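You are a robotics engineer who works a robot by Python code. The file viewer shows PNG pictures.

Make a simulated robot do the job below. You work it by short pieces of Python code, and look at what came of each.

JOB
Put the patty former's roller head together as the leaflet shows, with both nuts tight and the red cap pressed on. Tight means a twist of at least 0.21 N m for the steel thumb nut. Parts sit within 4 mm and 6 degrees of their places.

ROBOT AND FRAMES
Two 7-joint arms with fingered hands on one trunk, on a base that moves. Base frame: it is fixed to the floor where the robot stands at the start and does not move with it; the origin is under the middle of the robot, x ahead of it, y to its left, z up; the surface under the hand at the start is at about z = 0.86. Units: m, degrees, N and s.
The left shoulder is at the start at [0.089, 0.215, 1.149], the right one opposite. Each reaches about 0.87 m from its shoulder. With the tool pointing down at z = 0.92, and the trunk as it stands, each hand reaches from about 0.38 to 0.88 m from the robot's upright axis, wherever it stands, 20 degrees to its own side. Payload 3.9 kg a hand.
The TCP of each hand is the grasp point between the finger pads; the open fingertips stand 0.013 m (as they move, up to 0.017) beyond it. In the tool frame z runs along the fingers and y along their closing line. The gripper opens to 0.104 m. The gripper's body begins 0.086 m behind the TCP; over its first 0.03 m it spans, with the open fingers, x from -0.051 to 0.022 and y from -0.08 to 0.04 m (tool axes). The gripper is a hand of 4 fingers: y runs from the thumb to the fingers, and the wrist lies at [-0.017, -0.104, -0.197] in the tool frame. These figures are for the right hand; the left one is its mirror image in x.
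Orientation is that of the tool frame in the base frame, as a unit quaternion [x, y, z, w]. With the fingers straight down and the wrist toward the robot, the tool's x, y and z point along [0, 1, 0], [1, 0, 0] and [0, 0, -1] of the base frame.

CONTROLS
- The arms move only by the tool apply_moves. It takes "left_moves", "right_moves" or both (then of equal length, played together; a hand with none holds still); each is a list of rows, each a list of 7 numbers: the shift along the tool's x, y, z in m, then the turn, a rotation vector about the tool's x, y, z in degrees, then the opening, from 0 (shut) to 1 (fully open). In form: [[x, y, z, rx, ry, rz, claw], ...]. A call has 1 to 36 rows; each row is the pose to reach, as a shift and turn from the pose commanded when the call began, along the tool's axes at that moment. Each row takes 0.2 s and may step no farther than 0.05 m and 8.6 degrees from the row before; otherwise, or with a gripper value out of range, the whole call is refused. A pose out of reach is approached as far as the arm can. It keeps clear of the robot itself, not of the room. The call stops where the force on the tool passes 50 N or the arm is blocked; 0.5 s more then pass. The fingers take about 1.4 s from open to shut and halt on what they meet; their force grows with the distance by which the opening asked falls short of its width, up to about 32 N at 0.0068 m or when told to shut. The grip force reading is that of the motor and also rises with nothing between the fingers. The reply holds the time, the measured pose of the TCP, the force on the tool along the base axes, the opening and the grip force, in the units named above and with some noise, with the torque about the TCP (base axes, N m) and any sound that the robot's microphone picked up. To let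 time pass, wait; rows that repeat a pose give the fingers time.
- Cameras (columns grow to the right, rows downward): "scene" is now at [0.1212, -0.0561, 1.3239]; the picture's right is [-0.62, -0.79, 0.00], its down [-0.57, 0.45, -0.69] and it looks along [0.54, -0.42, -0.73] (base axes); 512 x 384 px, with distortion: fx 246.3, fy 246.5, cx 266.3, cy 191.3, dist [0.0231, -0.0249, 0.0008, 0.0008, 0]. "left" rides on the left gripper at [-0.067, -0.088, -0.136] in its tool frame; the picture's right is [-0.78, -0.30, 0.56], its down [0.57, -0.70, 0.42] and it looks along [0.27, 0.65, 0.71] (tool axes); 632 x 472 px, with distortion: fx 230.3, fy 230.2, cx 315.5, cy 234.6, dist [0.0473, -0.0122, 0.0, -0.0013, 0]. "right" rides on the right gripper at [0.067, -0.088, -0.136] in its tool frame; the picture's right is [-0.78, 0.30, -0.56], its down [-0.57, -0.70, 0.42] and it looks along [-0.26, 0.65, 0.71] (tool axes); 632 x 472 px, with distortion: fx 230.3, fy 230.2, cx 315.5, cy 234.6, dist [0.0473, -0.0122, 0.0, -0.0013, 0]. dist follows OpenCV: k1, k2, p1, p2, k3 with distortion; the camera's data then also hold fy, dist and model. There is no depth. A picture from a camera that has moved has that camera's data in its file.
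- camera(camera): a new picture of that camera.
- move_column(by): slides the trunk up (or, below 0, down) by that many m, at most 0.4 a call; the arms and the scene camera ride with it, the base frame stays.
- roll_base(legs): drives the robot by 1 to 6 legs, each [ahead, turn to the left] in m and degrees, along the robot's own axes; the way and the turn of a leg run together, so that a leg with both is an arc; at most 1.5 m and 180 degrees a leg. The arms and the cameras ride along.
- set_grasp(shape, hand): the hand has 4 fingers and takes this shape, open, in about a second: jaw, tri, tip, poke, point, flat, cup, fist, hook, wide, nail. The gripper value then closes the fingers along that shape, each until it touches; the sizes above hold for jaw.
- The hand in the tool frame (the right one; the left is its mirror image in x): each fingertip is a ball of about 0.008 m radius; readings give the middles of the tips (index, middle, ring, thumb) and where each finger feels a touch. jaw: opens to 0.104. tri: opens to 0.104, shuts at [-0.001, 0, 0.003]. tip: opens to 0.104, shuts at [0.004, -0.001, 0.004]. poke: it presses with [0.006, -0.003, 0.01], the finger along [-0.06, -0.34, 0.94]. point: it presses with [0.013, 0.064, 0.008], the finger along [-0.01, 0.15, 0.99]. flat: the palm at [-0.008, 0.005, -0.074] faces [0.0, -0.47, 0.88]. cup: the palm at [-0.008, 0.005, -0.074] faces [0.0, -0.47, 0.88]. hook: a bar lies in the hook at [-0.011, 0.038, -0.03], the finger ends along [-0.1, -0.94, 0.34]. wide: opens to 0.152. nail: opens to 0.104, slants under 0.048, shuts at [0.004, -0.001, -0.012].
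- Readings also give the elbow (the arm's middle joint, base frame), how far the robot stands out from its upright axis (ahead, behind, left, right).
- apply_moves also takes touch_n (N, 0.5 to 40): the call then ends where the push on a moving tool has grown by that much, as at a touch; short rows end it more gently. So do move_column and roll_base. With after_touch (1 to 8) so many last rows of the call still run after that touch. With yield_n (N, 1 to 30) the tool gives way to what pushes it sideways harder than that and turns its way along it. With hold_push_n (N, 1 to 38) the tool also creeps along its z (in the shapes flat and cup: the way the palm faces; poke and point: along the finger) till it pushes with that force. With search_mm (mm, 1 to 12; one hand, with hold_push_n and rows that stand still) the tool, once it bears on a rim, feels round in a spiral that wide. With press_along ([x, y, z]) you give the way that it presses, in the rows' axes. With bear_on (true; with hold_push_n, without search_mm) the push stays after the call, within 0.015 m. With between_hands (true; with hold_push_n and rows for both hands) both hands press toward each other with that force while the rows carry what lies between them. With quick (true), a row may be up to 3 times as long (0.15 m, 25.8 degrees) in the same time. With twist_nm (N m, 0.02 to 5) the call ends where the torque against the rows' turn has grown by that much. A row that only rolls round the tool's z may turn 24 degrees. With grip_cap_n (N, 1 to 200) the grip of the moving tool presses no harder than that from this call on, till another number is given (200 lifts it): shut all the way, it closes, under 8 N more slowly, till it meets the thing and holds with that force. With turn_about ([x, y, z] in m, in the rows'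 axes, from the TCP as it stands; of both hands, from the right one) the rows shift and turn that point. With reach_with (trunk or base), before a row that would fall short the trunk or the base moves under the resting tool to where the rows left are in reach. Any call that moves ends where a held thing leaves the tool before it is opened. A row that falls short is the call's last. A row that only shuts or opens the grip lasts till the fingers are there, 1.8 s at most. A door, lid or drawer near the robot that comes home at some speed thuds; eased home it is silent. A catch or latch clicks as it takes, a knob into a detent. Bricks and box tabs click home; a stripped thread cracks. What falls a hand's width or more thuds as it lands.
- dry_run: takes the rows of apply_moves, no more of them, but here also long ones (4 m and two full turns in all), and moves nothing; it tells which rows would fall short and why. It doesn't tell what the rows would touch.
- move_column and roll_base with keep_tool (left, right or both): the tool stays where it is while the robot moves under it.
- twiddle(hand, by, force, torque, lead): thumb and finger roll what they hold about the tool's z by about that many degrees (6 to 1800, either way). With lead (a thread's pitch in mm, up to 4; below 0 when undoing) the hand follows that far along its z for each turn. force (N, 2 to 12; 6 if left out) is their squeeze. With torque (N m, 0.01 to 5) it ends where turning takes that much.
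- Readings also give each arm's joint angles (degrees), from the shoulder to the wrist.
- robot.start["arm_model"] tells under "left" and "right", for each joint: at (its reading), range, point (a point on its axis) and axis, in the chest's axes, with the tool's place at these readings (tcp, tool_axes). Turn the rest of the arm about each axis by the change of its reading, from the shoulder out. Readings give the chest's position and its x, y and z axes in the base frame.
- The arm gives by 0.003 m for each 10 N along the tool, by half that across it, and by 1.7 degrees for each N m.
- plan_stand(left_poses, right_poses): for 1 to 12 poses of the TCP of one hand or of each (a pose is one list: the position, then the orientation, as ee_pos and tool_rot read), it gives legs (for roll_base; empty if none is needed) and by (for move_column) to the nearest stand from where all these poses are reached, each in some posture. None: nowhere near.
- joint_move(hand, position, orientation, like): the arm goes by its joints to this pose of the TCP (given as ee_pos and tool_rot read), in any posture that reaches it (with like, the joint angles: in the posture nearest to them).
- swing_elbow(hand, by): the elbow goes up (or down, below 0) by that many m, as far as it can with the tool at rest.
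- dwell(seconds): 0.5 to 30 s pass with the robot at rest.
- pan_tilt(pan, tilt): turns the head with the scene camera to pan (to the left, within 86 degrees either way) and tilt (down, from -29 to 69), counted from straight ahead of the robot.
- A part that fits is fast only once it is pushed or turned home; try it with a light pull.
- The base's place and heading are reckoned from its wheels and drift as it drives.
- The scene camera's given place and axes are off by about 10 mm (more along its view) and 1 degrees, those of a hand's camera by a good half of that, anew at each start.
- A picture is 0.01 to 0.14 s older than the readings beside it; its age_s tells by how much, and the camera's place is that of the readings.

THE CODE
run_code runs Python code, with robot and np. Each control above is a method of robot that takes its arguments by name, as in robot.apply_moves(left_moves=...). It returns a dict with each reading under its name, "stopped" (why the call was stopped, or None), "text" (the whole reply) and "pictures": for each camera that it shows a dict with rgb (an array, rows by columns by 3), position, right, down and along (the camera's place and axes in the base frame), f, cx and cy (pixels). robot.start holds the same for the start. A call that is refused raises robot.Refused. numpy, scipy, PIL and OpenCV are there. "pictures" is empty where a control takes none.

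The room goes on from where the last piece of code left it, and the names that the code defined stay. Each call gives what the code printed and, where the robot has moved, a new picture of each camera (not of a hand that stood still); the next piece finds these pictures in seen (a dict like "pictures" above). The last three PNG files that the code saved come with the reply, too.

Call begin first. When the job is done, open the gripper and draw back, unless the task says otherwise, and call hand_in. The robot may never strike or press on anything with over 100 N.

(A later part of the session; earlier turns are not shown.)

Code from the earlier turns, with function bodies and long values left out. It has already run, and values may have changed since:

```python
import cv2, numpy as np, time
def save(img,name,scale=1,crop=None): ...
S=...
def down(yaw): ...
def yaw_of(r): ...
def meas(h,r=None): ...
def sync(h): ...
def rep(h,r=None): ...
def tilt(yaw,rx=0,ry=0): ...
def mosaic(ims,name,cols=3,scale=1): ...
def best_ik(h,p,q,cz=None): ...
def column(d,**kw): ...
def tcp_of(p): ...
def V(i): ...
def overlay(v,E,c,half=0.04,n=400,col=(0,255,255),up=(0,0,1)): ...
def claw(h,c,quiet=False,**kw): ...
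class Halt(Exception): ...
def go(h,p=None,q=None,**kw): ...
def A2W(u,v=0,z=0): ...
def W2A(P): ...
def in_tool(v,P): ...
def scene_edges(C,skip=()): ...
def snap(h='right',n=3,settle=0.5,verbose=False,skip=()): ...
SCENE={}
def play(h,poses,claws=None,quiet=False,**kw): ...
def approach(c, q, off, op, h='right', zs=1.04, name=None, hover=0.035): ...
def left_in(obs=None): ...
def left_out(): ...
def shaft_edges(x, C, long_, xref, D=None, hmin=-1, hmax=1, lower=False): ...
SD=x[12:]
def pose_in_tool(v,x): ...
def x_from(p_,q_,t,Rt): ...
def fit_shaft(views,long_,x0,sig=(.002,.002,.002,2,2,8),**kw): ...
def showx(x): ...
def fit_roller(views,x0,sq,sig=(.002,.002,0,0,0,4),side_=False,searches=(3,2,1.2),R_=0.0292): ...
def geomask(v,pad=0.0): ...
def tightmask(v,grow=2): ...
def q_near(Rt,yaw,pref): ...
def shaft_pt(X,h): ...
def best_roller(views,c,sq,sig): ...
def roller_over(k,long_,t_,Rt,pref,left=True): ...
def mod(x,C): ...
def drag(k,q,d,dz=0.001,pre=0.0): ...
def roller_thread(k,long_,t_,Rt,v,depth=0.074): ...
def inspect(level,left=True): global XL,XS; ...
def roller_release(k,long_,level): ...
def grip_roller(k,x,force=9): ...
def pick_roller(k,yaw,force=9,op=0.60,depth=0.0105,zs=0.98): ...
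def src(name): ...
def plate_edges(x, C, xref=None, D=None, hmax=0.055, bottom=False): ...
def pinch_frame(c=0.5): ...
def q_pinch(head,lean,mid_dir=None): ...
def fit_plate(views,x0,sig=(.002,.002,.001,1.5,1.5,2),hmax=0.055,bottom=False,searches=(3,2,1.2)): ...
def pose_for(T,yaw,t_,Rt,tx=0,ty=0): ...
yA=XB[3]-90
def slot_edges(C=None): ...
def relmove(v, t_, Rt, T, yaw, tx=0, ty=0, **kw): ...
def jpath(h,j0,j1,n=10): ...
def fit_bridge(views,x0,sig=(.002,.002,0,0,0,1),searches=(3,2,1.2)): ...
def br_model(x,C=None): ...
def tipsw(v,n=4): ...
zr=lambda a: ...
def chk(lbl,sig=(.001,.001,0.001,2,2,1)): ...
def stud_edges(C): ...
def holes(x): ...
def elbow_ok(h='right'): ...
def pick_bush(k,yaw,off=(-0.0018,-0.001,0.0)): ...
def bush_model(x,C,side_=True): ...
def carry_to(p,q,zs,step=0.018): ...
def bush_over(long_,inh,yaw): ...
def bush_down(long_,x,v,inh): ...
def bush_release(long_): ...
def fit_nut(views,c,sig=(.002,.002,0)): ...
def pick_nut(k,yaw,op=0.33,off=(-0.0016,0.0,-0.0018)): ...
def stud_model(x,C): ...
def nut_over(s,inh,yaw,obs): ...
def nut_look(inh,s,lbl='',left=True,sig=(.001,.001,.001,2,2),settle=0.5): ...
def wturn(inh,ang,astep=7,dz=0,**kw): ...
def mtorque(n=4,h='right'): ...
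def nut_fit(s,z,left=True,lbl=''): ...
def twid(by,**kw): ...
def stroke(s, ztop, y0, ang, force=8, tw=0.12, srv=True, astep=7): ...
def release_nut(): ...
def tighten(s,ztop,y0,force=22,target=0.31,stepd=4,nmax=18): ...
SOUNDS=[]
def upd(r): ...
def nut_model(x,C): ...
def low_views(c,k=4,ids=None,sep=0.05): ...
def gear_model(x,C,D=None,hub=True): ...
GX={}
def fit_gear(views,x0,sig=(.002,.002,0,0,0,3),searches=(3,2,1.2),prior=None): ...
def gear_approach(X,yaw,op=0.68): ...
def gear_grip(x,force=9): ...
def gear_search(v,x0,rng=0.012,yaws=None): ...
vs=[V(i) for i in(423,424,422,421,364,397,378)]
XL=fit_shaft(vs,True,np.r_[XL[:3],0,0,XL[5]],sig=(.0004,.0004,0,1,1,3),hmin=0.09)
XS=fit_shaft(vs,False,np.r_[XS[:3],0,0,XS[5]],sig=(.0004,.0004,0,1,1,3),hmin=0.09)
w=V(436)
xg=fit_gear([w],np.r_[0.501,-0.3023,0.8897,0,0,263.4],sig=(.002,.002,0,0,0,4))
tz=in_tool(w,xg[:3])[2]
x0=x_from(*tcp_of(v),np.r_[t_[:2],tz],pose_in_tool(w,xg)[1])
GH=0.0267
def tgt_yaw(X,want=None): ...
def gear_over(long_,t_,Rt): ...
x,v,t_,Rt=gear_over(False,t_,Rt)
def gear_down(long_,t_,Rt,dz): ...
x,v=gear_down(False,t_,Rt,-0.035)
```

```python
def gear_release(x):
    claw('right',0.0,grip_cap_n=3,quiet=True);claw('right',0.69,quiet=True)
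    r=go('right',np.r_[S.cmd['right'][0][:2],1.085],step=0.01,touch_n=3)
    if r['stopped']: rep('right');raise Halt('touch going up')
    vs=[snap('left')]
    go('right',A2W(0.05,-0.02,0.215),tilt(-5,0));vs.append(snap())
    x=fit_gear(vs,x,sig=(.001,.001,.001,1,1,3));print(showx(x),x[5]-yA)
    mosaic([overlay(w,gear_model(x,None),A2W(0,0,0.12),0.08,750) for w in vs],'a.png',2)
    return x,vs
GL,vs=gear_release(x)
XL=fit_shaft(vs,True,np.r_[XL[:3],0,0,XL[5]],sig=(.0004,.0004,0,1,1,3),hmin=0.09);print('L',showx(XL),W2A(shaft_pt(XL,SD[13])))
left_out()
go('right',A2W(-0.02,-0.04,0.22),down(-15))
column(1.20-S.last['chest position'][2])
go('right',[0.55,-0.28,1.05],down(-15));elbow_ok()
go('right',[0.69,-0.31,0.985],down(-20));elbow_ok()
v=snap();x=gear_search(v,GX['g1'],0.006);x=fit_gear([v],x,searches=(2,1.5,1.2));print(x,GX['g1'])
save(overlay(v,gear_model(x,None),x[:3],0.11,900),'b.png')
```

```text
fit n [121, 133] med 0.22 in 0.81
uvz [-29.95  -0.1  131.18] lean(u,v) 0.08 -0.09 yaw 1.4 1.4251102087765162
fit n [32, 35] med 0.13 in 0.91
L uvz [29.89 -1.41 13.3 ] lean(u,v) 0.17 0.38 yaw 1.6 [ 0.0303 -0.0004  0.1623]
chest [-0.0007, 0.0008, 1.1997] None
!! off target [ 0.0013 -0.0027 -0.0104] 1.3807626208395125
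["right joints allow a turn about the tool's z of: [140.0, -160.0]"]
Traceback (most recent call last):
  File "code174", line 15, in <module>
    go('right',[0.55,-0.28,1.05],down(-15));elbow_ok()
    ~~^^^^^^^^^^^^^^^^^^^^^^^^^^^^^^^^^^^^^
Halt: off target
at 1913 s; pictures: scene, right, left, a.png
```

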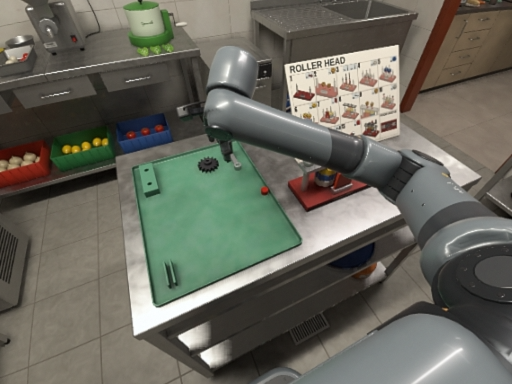

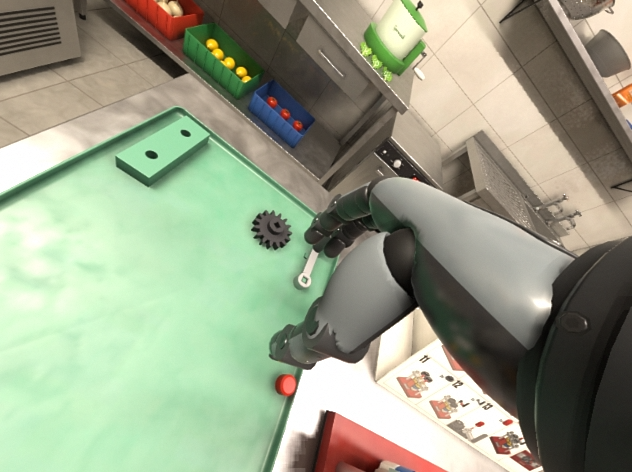

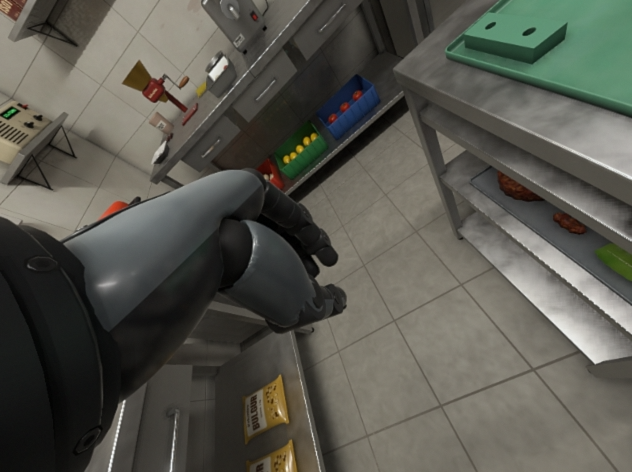

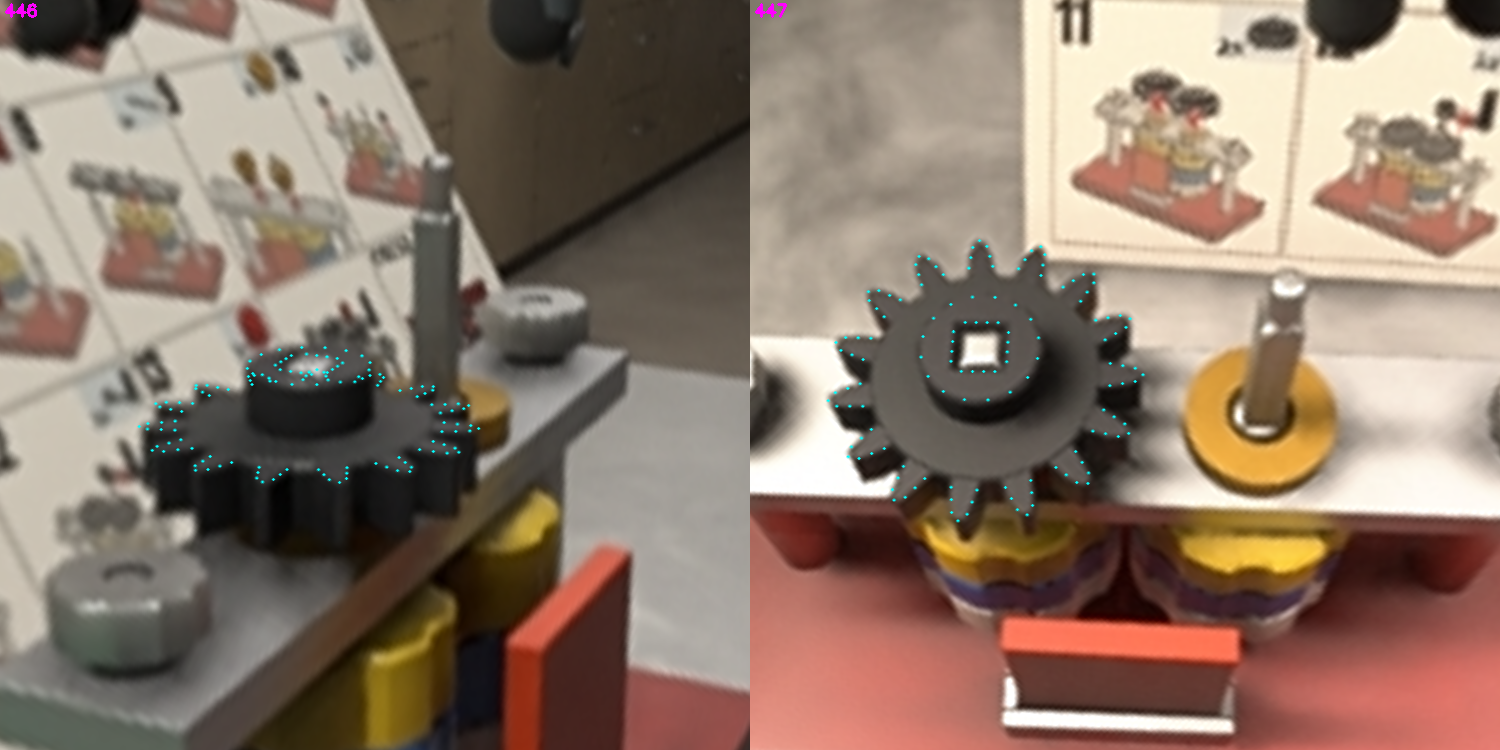

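```python
rep('right');print(SOUNDS)
def column(d,**kw):
    # refuse a descent that would bring a hand near anything
    for h in('left','right'):
        p=meas(h)[0];a=W2A(p);near=abs(a[0]+0.0)<0.20 and abs(a[1])<0.15
        if d<0 and p[2]+d<(1.10 if near else 0.96): raise Halt('column would lower %s hand too far'%h)
    r=upd(robot.move_column(by=float(d),**kw)); upd(robot.dwell(seconds=0.5)); sync('left');sync('right'); print('chest',S.last['chest position'],r['stopped'])
sync('right')
column(1.28-S.last['chest position'][2])
go('right',[0.45,-0.42,1.11],down(-10))
go('right',A2W(0.05,-0.02,0.215),tilt(-5,0));elbow_ok()
left_in()
vl=snap('left',verbose=True);v=snap(settle=0,verbose=True)
x=gear_search(v,GL,0.003);x=fit_gear([v,vl],x,sig=(.001,.001,.001,1,1,3));print(showx(x),x[5]-yA)
mosaic([overlay(w,[gear_model(x,None),scene_edges(w['position'])],A2W(0,0,0.08),0.15,900) for w in (v,vl)],'a.png',2)
```

```text
right t=1913.3 pos [ 0.5513 -0.2827  1.0396] yaw -15.0 z [-0.024  0.002 -1.   ] F [0.0, 0.7, -1.1] T [0.01, 0.01, 0.02] w 0.073 g 0.1 stop: None
[]
chest [0.0009, 0.001, 1.2806] None
j [-12.4, 68.0, 24.7, 116.5, 72.9, -72.1, 4.0] elbow [-0.0733, -0.492, 1.1816]
loc edges 164 sift 122 d [-0.    0.03 -0.07] [ 0.08 -0.07  0.04] med 0.20
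loc edges 266 sift 120 d [-1.03  0.2   0.62] [-0.07  0.01 -0.01] med 0.18
fit n [132, 118] med 0.21 in 0.82
uvz [-30.2   -0.38 131.11] lean(u,v) 0.01 -0.04 yaw 1.2 1.1926750927868426
at 1925 s; pictures: scene, right, left, a.png
```

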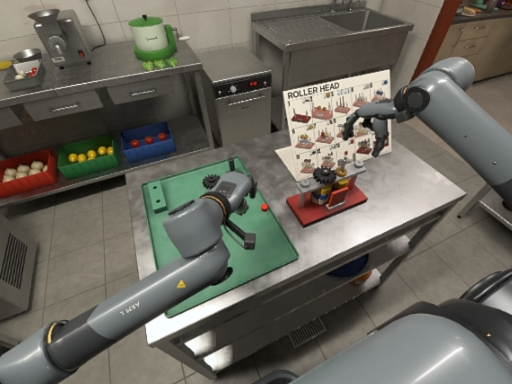

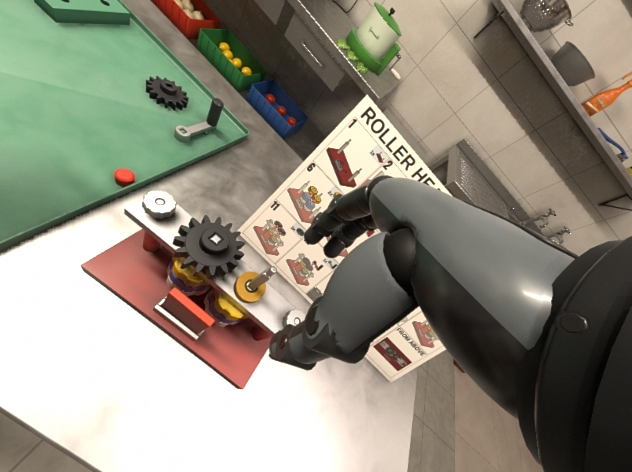

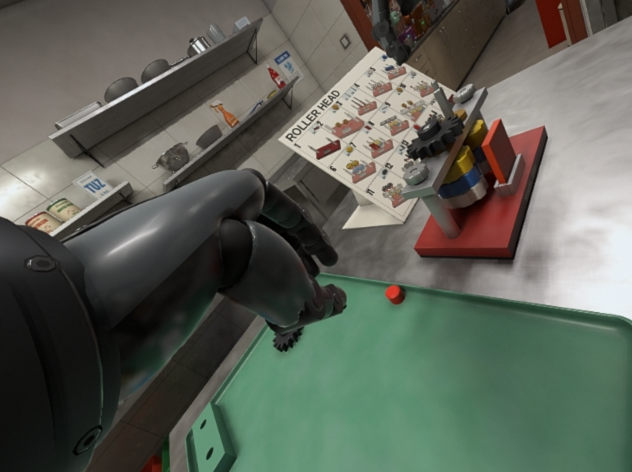

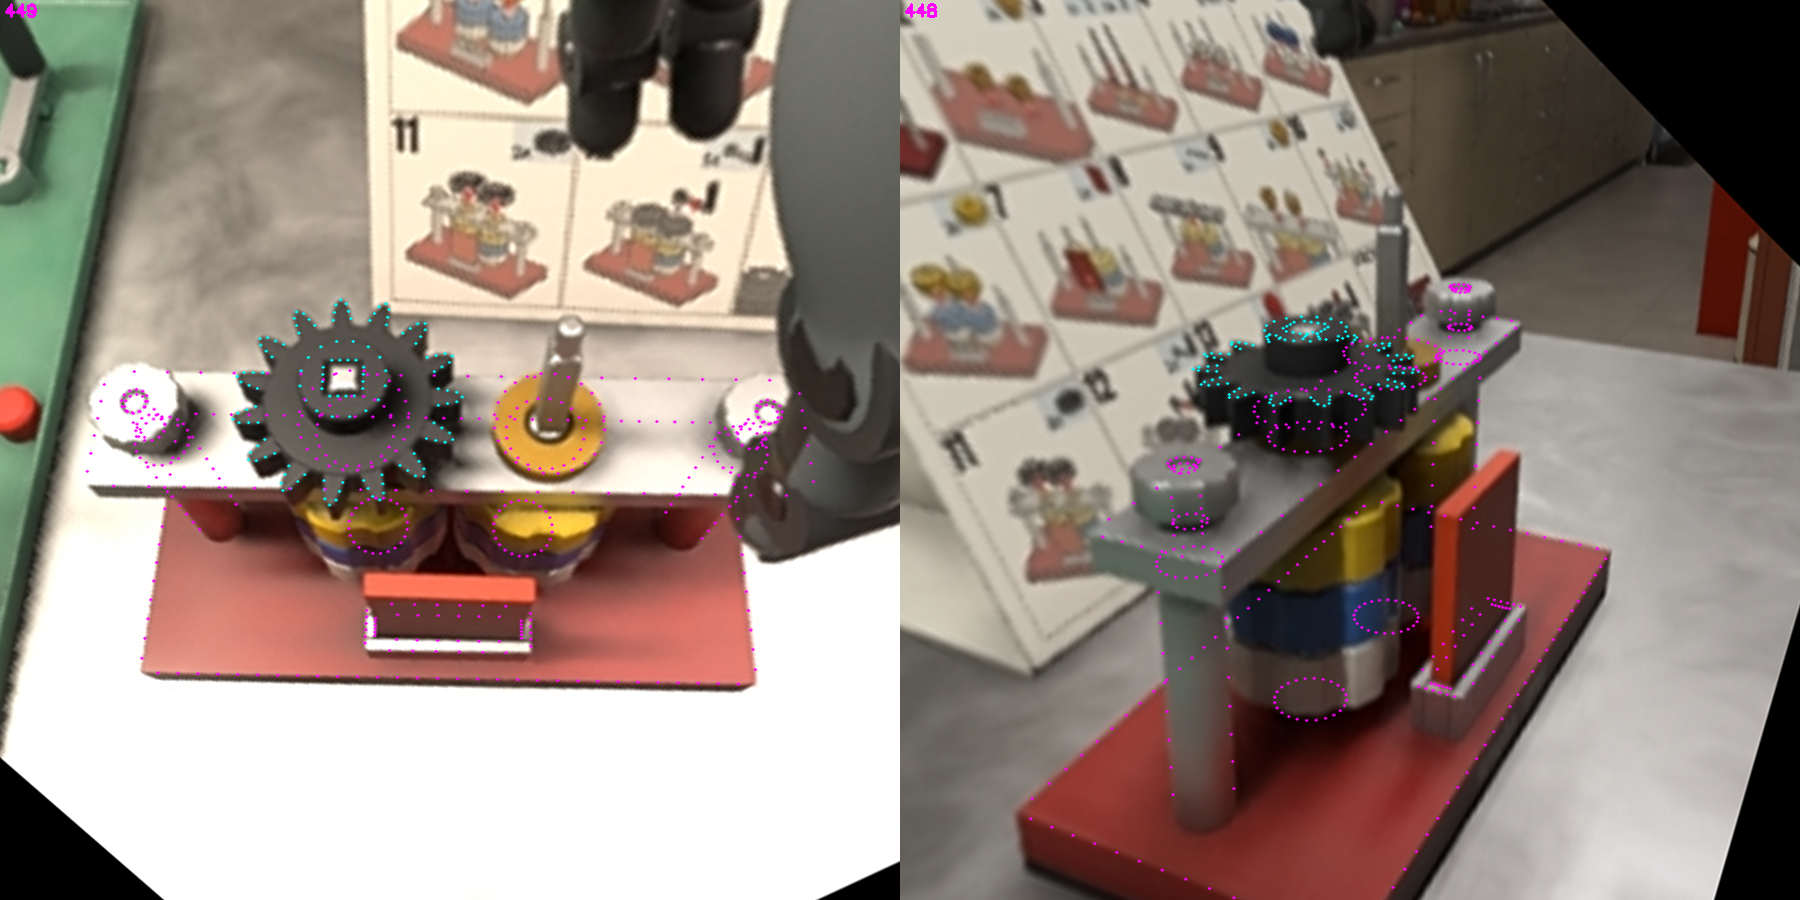

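```python
GL=x.copy()
left_out()
go('right',[0.45,-0.42,1.11],down(-10))
go('right',[0.56,-0.26,1.11],down(-15))
column(1.19-S.last['chest position'][2]);elbow_ok()
go('right',[0.69,-0.31,0.985],down(-20));elbow_ok()
v=snap();x=gear_search(v,GX['g1'],0.006);x=fit_gear([v],x,searches=(2,1.5,1.2));print(x,GX['g1'])
save(overlay(v,gear_model(x,None),x[:3],0.11,900),'b.png')
for yw in(-33.3,-9.3,14.7): print(yw,best_ik('right',x[:3]-[0,0,0.013],down(yw)))
```

```text
chest [-0.0002, 0.0011, 1.1898] None
j [50.2, 45.6, -42.7, 113.8, 38.2, -91.3, 60.5] elbow [0.1941, -0.4442, 1.088]
j [61.9, 33.2, -47.5, 75.5, 37.0, -75.7, 51.4] elbow [0.2579, -0.3901, 1.1059]
fit n [131] med 0.26 in 0.82
[  0.6941  -0.3016   0.8896   0.       0.     134.7384] [  0.6943  -0.3014   0.8896   0.       0.     134.7799]
-33.3 (array([ 62.2325,  29.1576, -64.1215,  65.4751,  33.6901, -68.5546,  73.3933]), 0.21989421084597086)
-9.3 (array([ 59.7585,  34.1849, -61.0724,  69.3413,  42.4721, -56.1207,  47.104 ]), 0.10813446405297761)
14.7 (array([ 60.8364,  35.4034, -58.0496,  65.5124,  62.7956, -49.3237,  10.9474]), 0.08942569552179129)
at 1938 s; pictures: scene, right, left, b.png
```

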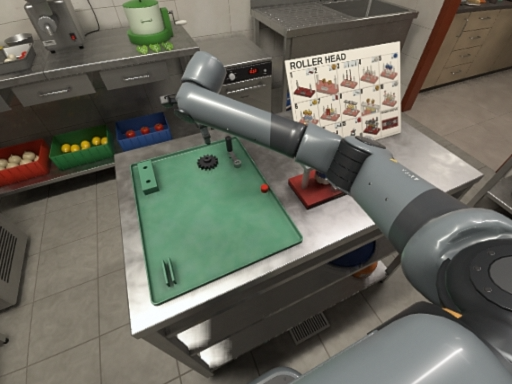

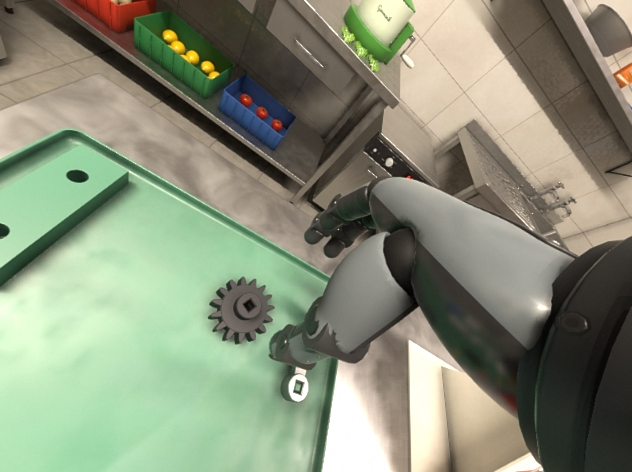

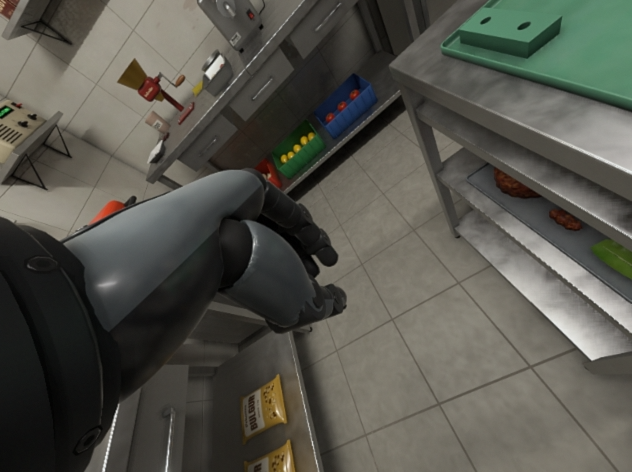

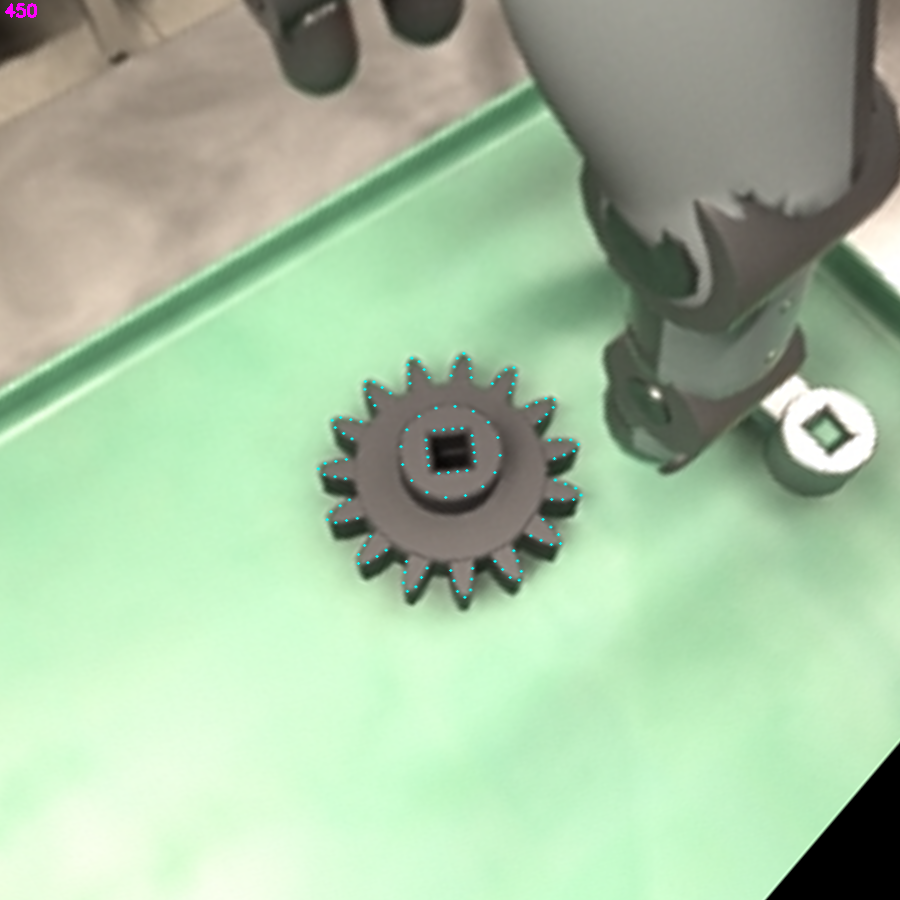

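```python
GX['g1']=x.copy()
def gear_approach(X,yaw,op=0.68):
    c=X[:3].copy();c[2]=0.8897
    off=np.array([-0.0008,0.0,-0.0118])
    v=approach(c,down(yaw),off,op,zs=0.95,hover=0.04);elbow_ok()
    x=fit_gear([v],np.r_[c,0,0,X[5]]);print('before',x,in_tool(v,x[:3])*1000)
    r=go('right',S.cmd['right'][0]+[0,0,-0.004],step=0.001,touch_n=1.5,ease=False);rep('right')
    return x
x=gear_approach(GX['g1'],GX['g1'][5]-168)
t_,Rt=gear_grip(x)
yw=GX['g1'][5]
go('right',*pose_for([0.60,-0.24,0.91],yw+20,t_,Rt),step=0.015,astep=4)
go('right',*pose_for([0.55,-0.22,0.905],yw+105,t_,Rt),step=0.015,astep=5);elbow_ok()
r=go('right',S.cmd['right'][0]+[0,0,-0.019],step=0.002,touch_n=1.5,ease=False);rep('right')
v=snap();x0=x_from(*tcp_of(v),t_,Rt);print(x0)
```

```text
servo err [-0.05 -1.1  -0.21]
  servo err [-1.03 -0.18 -1.9 ]
  servo err [0.59 1.36 0.96]
  servo err [ 0.24 -0.16 -0.09]
j [57.7, 25.1, -54.5, 64.6, 26.1, -71.1, 68.5] elbow [0.2599, -0.3546, 1.0716]
fit n [57] med 0.29 in 0.81
before [  0.6941  -0.3022   0.8897   0.       0.     135.0289] [ -1.3474   0.5892 -11.7138]
right t=1947.1 pos [ 0.6947 -0.3004  0.8772] yaw -33.1 z [ 0.006  0.001 -1.   ] F [1.7, -0.5, 0.4] T [-0.01, -0.02, -0.01] w 0.0713 g 0.0 stop: stopped in row 4 (right hand): the force on the tool changed by as much as was asked; the commanded pose now lies on the row's line, as far along as the tool got
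grip w 0.0555 g 9.2 F [0.25, -0.11, 0.54] touch [[0.0114, 0.0308, 0.0034], [-0.0138, 0.0313, 0.0049], None, [0.0007, -0.0332, 0.0025]] tips [[0.009, 0.0359, 0.0038], [-0.0107, 0.0345, 0.0043], [-0.0304, -0.0073, -0.0597], [-0.0002, -0.0352, 0.003]]
fit n [44] med 0.32 in 0.80
held [  0.6939  -0.3024   0.8897   0.       0.     134.3246] [ -1.9342   0.3742 -12.25  ]
fit n [45] med 0.25 in 0.80
lifted [-0.0004  0.0004  0.0001  0.4568 -0.5124 -0.2291] [ -1.8338  -0.1331 -12.3287] [-0.14, -0.04, -0.51] 0.0555
j [51.7, 46.2, -48.9, 93.0, 91.8, -66.6, -42.6] elbow [0.1992, -0.4449, 1.0882]
right t=1961.0 pos [ 0.5479 -0.2193  0.8776] yaw 72.9 z [ 0.01  -0.001 -1.   ] F [0.5, -0.3, 1.1] T [-0.01, 0.02, 0.0] w 0.0556 g 8.9 stop: stopped in row 10 (right hand): the force on the tool changed by as much as was asked; the commanded pose now lies on the row's line, as far along as the tool got
[   0.5492   -0.2203    0.8896    0.0517   -0.1776 -120.0488]
at 1961 s; pictures: scene, right, a.png
```

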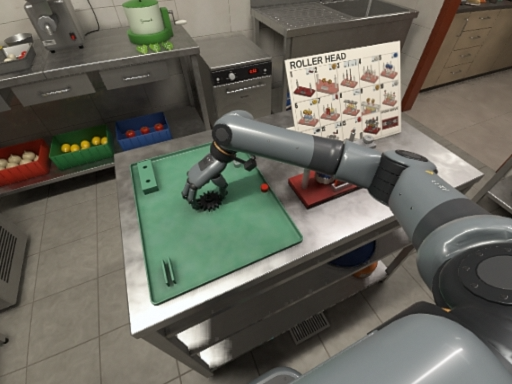

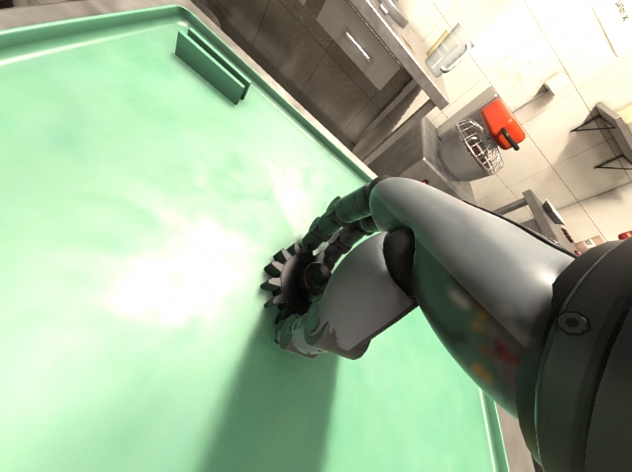

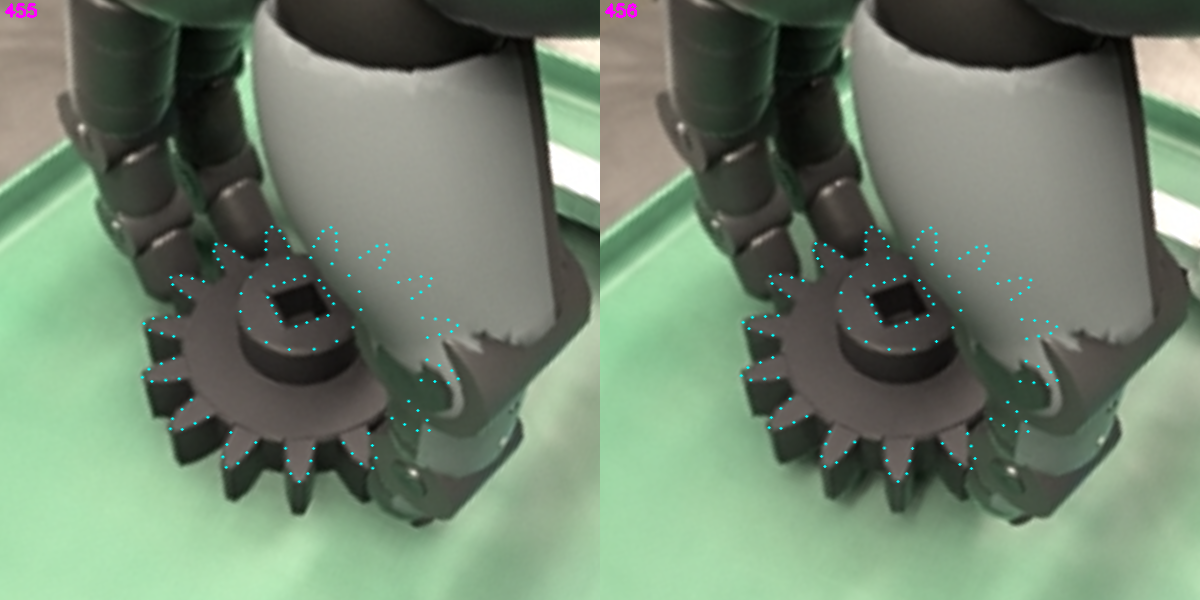

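```python
claw('right',0.0,grip_cap_n=3,quiet=True);claw('right',0.69,quiet=True)
go('right',S.cmd['right'][0]+[0,0,0.05],step=0.008)
column(1.28-S.last['chest position'][2])
go('right',[0.55,-0.225,0.96],down(-24));elbow_ok()
v=snap();x=gear_search(v,np.r_[x0[:2],0.8897,0,0,x0[5]],0.003);x=fit_gear([v],x,searches=(2,1.5,1.2));print(x,x0)
GX['g1']=x.copy()
x=gear_approach(GX['g1'],GX['g1'][5]+96)
t_,Rt=gear_grip(x)
```

```text
chest [0.0003, 0.0002, 1.279] None
j [39.2, 36.4, -54.8, 106.3, 17.8, -85.0, 74.3] elbow [0.1765, -0.4103, 1.1073]
fit n [125] med 0.23 in 0.85
[   0.5491   -0.2208    0.8897    0.        0.     -121.241 ] [   0.5492   -0.2203    0.8896    0.0517   -0.1776 -120.0488]
  servo err [-0.31 -0.77 -1.71]
  servo err [ 0.23 -0.37  0.75]
j [35.6, 32.9, -60.7, 97.0, 10.8, -76.4, 79.0] elbow [0.1648, -0.3941, 1.0841]
fit n [64] med 0.20 in 0.81
before [   0.5493   -0.2205    0.8897    0.        0.     -120.9894] [ -0.6678   0.4563 -12.5486]
right t=1978.0 pos [ 0.5485 -0.2203  0.8771] yaw -25.7 z [-0.006  0.001 -1.   ] F [0.2, 0.2, 0.9] T [-0.03, -0.04, 0.02] w 0.0714 g 0.2 stop: stopped in row 3 (right hand): the force on the tool changed by as much as was asked; the commanded pose now lies on the row's line, as far along as the tool got
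grip w 0.0512 g 8.8 F [0.61, 0.17, 0.98] touch [[0.0132, 0.0313, 0.0059], [-0.0119, 0.0278, 0.0042], None, [0.0006, -0.032, 0.0046]] tips [[0.0099, 0.0341, 0.0041], [-0.0107, 0.0346, 0.0045], [-0.0302, -0.0074, -0.0609], [0.0004, -0.0328, 0.0033]]
fit n [15] med 0.10 in 0.67
held [   0.5496   -0.2201    0.8897    0.        0.     -120.089 ] [  1.8411   0.6602 -12.9193]
fit n [17] med 0.19 in 0.59
lifted [-0.0005 -0.     -0.      0.0573 -0.3691 -3.6427] [  1.6225   0.2464 -12.9151] [0.01, 0.15, -0.38] 0.0481
at 1983 s; pictures: scene, right, left, a.png
```

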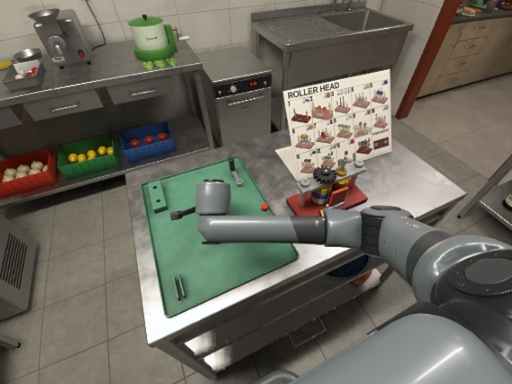

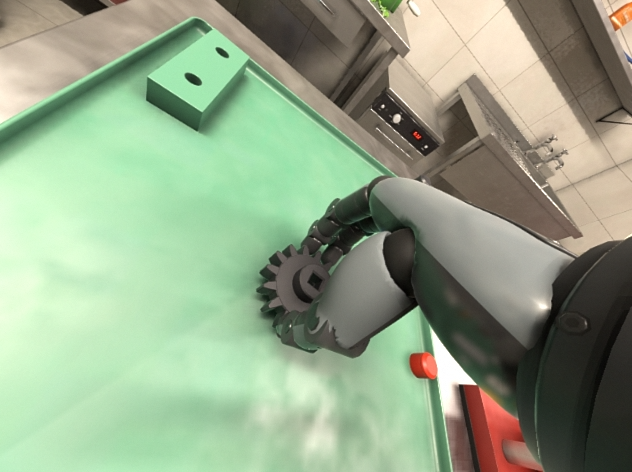

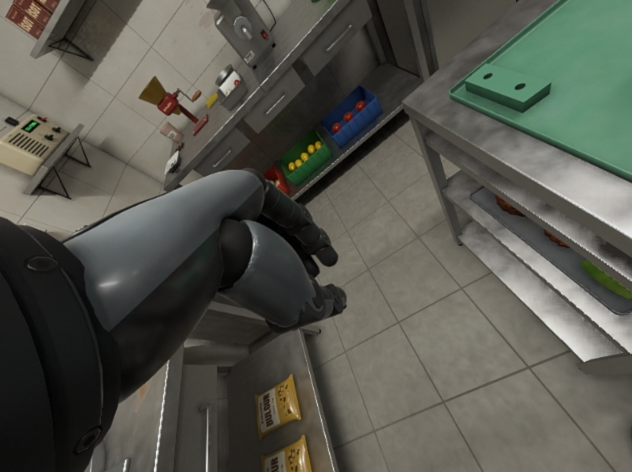

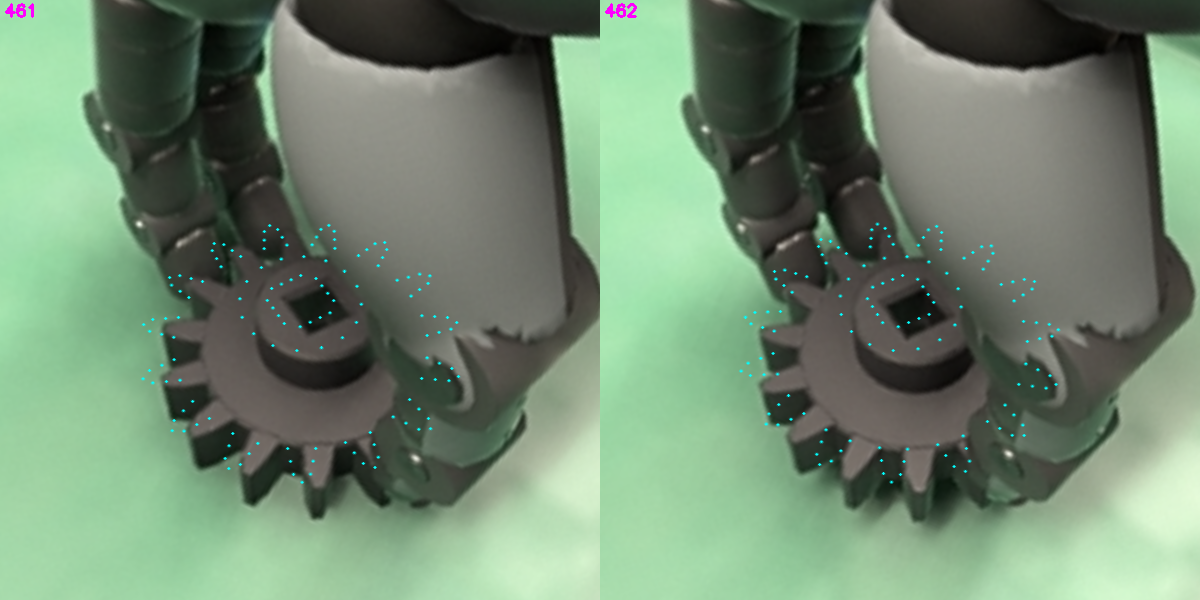

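```python
v=snap(settle=1);x0=x_from(*tcp_of(v),t_,Rt);x0[3:5]=0
x=gear_search(v,x0,0.007,yaws=np.arange(-128,-112,2));x=fit_gear([v],x,sig=(.001,.001,.0005,1,1,2),searches=(2,1.5,1.2));t_,Rt=pose_in_tool(v,x);print(x,t_*1000,S.last['right_gripper_width'],S.last['right_touch'])
p0,q0=S.cmd['right']
play('right',[(p0+[0.0,0.012,0],q0),(p0,q0),(p0+[0.02,0,0],q0),(p0,q0),(p0+[0,0,0.012],q0),(p0,q0)],quiet=True)
v=snap(settle=3);x0=x_from(*tcp_of(v),t_,Rt);x=fit_gear([v],x0,sig=(.001,.001,.0005,1,1,2),searches=(2,1.5,1.2));print((x-x0)*[1e3,1e3,1e3,1,1,1],S.last['right_gripper_width']);t_,Rt=pose_in_tool(v,x)
mosaic([overlay(v,gear_model(x,None),x[:3],0.05,700)],'a.png',1)
```

```text
fit n [49] med 0.13 in 0.92
[   0.5465   -0.2185    0.9052   -0.2812    0.7724 -120.6973] [  0.223   -3.3102 -13.1527] 0.0481 [[0.0146, 0.028, 0.0042], [-0.0118, 0.0284, 0.0044], None, [-0.0002, -0.0318, 0.0036]]
fit n [48] med 0.21 in 0.92
[ 0.0392 -0.2784  0.1338 -0.2056  0.6466  0.4815] 0.0482
at 1989 s; pictures: scene, a.png
```

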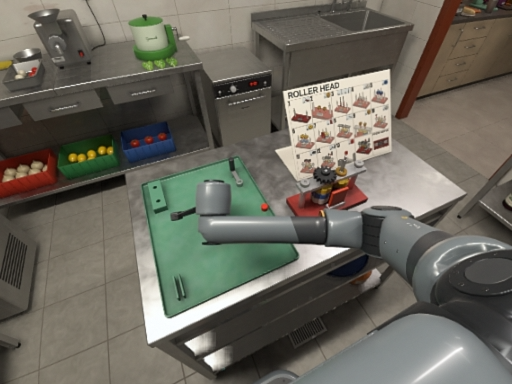

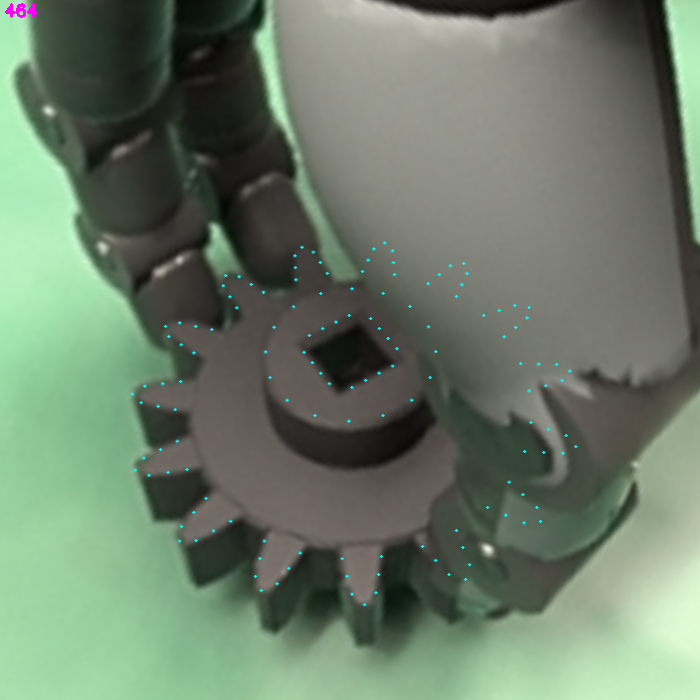

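```python
SCENE.pop('btL',None)
x,v,t_,Rt=gear_over(True,t_,Rt);elbow_ok()
```

```text
tool yaw -8.795987094123312
fit n [49, 90] med 0.22 in 0.76
fit uvz [ 29.48   0.38 192.85] lean(u,v) -1.70 -0.58 yaw 1.1 bottom err [-1.06  0.23 -3.86] dyaw -0.5
fit n [49, 98] med 0.29 in 0.66
fit uvz [ 29.96  -0.46 193.  ] lean(u,v) 0.18 -0.05 yaw 2.1 bottom err [-0.11 -0.44 -4.  ] dyaw 0.5
j [-21.9, 91.4, 14.9, 114.0, 83.4, -46.8, 15.5] elbow [-0.0696, -0.5092, 1.2901]
at 2008 s; pictures: scene, right, left, a.png
```

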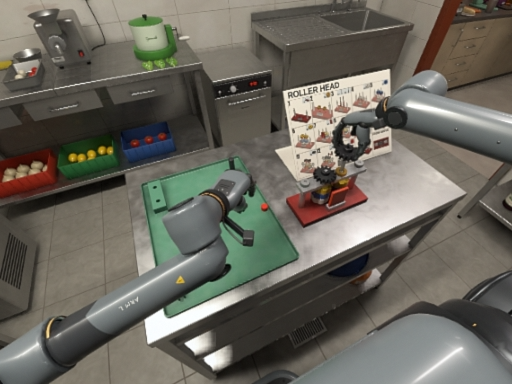

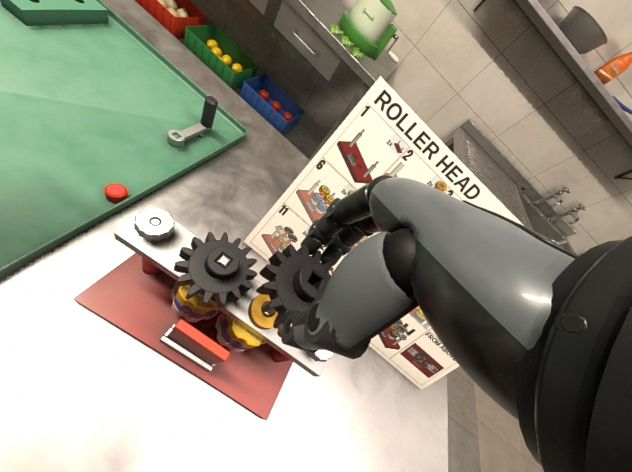

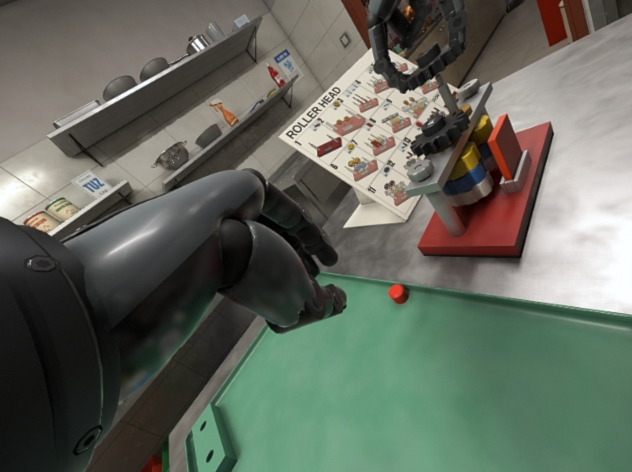

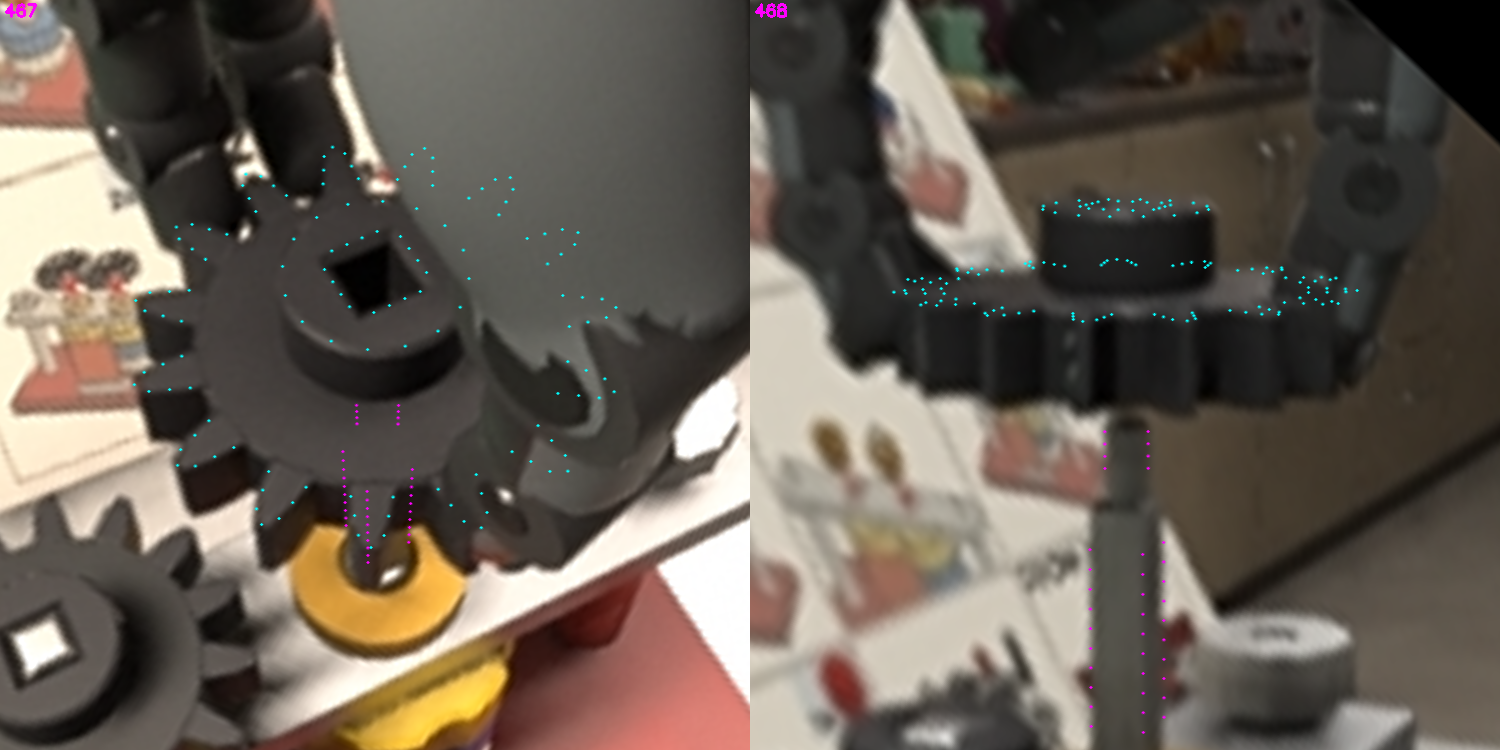

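```python
x,v=gear_down(True,t_,Rt,-0.043)
if W2A(x[:3])[2]<0.152:
    t_,Rt=pose_in_tool(v,x)
    r=relmove(v,t_,Rt,A2W(0.0302,-0.0008,0.149),yA-1.0,step=0.002,astep=1.5,twist_nm=0.15);rep('right')
    v=snap();vl=snap('left',settle=0);x0=x_from(*tcp_of(v),t_,Rt);x=fit_gear([v,vl],x0,sig=(.001,.001,.0007,1,1,2),searches=(2.5,1.8,1.2));print(showx(x),S.last['right_mean force'])
    g=fit_gear([v],GL,sig=(.001,.001,0,0,0,2));print('left gear',showx(g))
    mosaic([overlay(w,[gear_model(x,None),gear_model(g,None)],A2W(0.005,0,0.13),0.06,750) for w in (v,vl)],'b.png',2)
```

```text
right t=2014.2 pos [ 0.3803 -0.5727  1.0197] yaw -8.4 z [ 0.008  0.052 -0.999] F [0.1, -0.4, -0.7] T [0.02, -0.02, -0.02] w 0.0479 g 9.7 stop: None
fit n [50, 102] med 0.26 in 0.79
held uvz [ 30.63  -0.48 150.67] lean(u,v) 0.18 -0.07 yaw 2.1
fit uvz [ 30.1   -0.8  150.51] lean(u,v) -0.55 -0.14 yaw 2.1 [0.34, -0.13, -0.69]
right t=2016.0 pos [ 0.3797 -0.5736  1.0188] yaw -11.7 z [ 0.017  0.055 -0.998] F [0.6, 0.1, -0.4] T [0.03, -0.03, 0.02] w 0.0475 g 9.1 stop: None
fit n [50, 103] med 0.23 in 0.80
uvz [ 29.92  -1.17 148.92] lean(u,v) -0.67 -0.11 yaw -1.4 [-0.16, -0.13, -0.24]
fit n [126] med 0.20 in 0.87
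left gear uvz [-30.21  -0.38 131.11] lean(u,v) 0.01 -0.04 yaw 1.2
at 2017 s; pictures: scene, right, a.png, b.png
```

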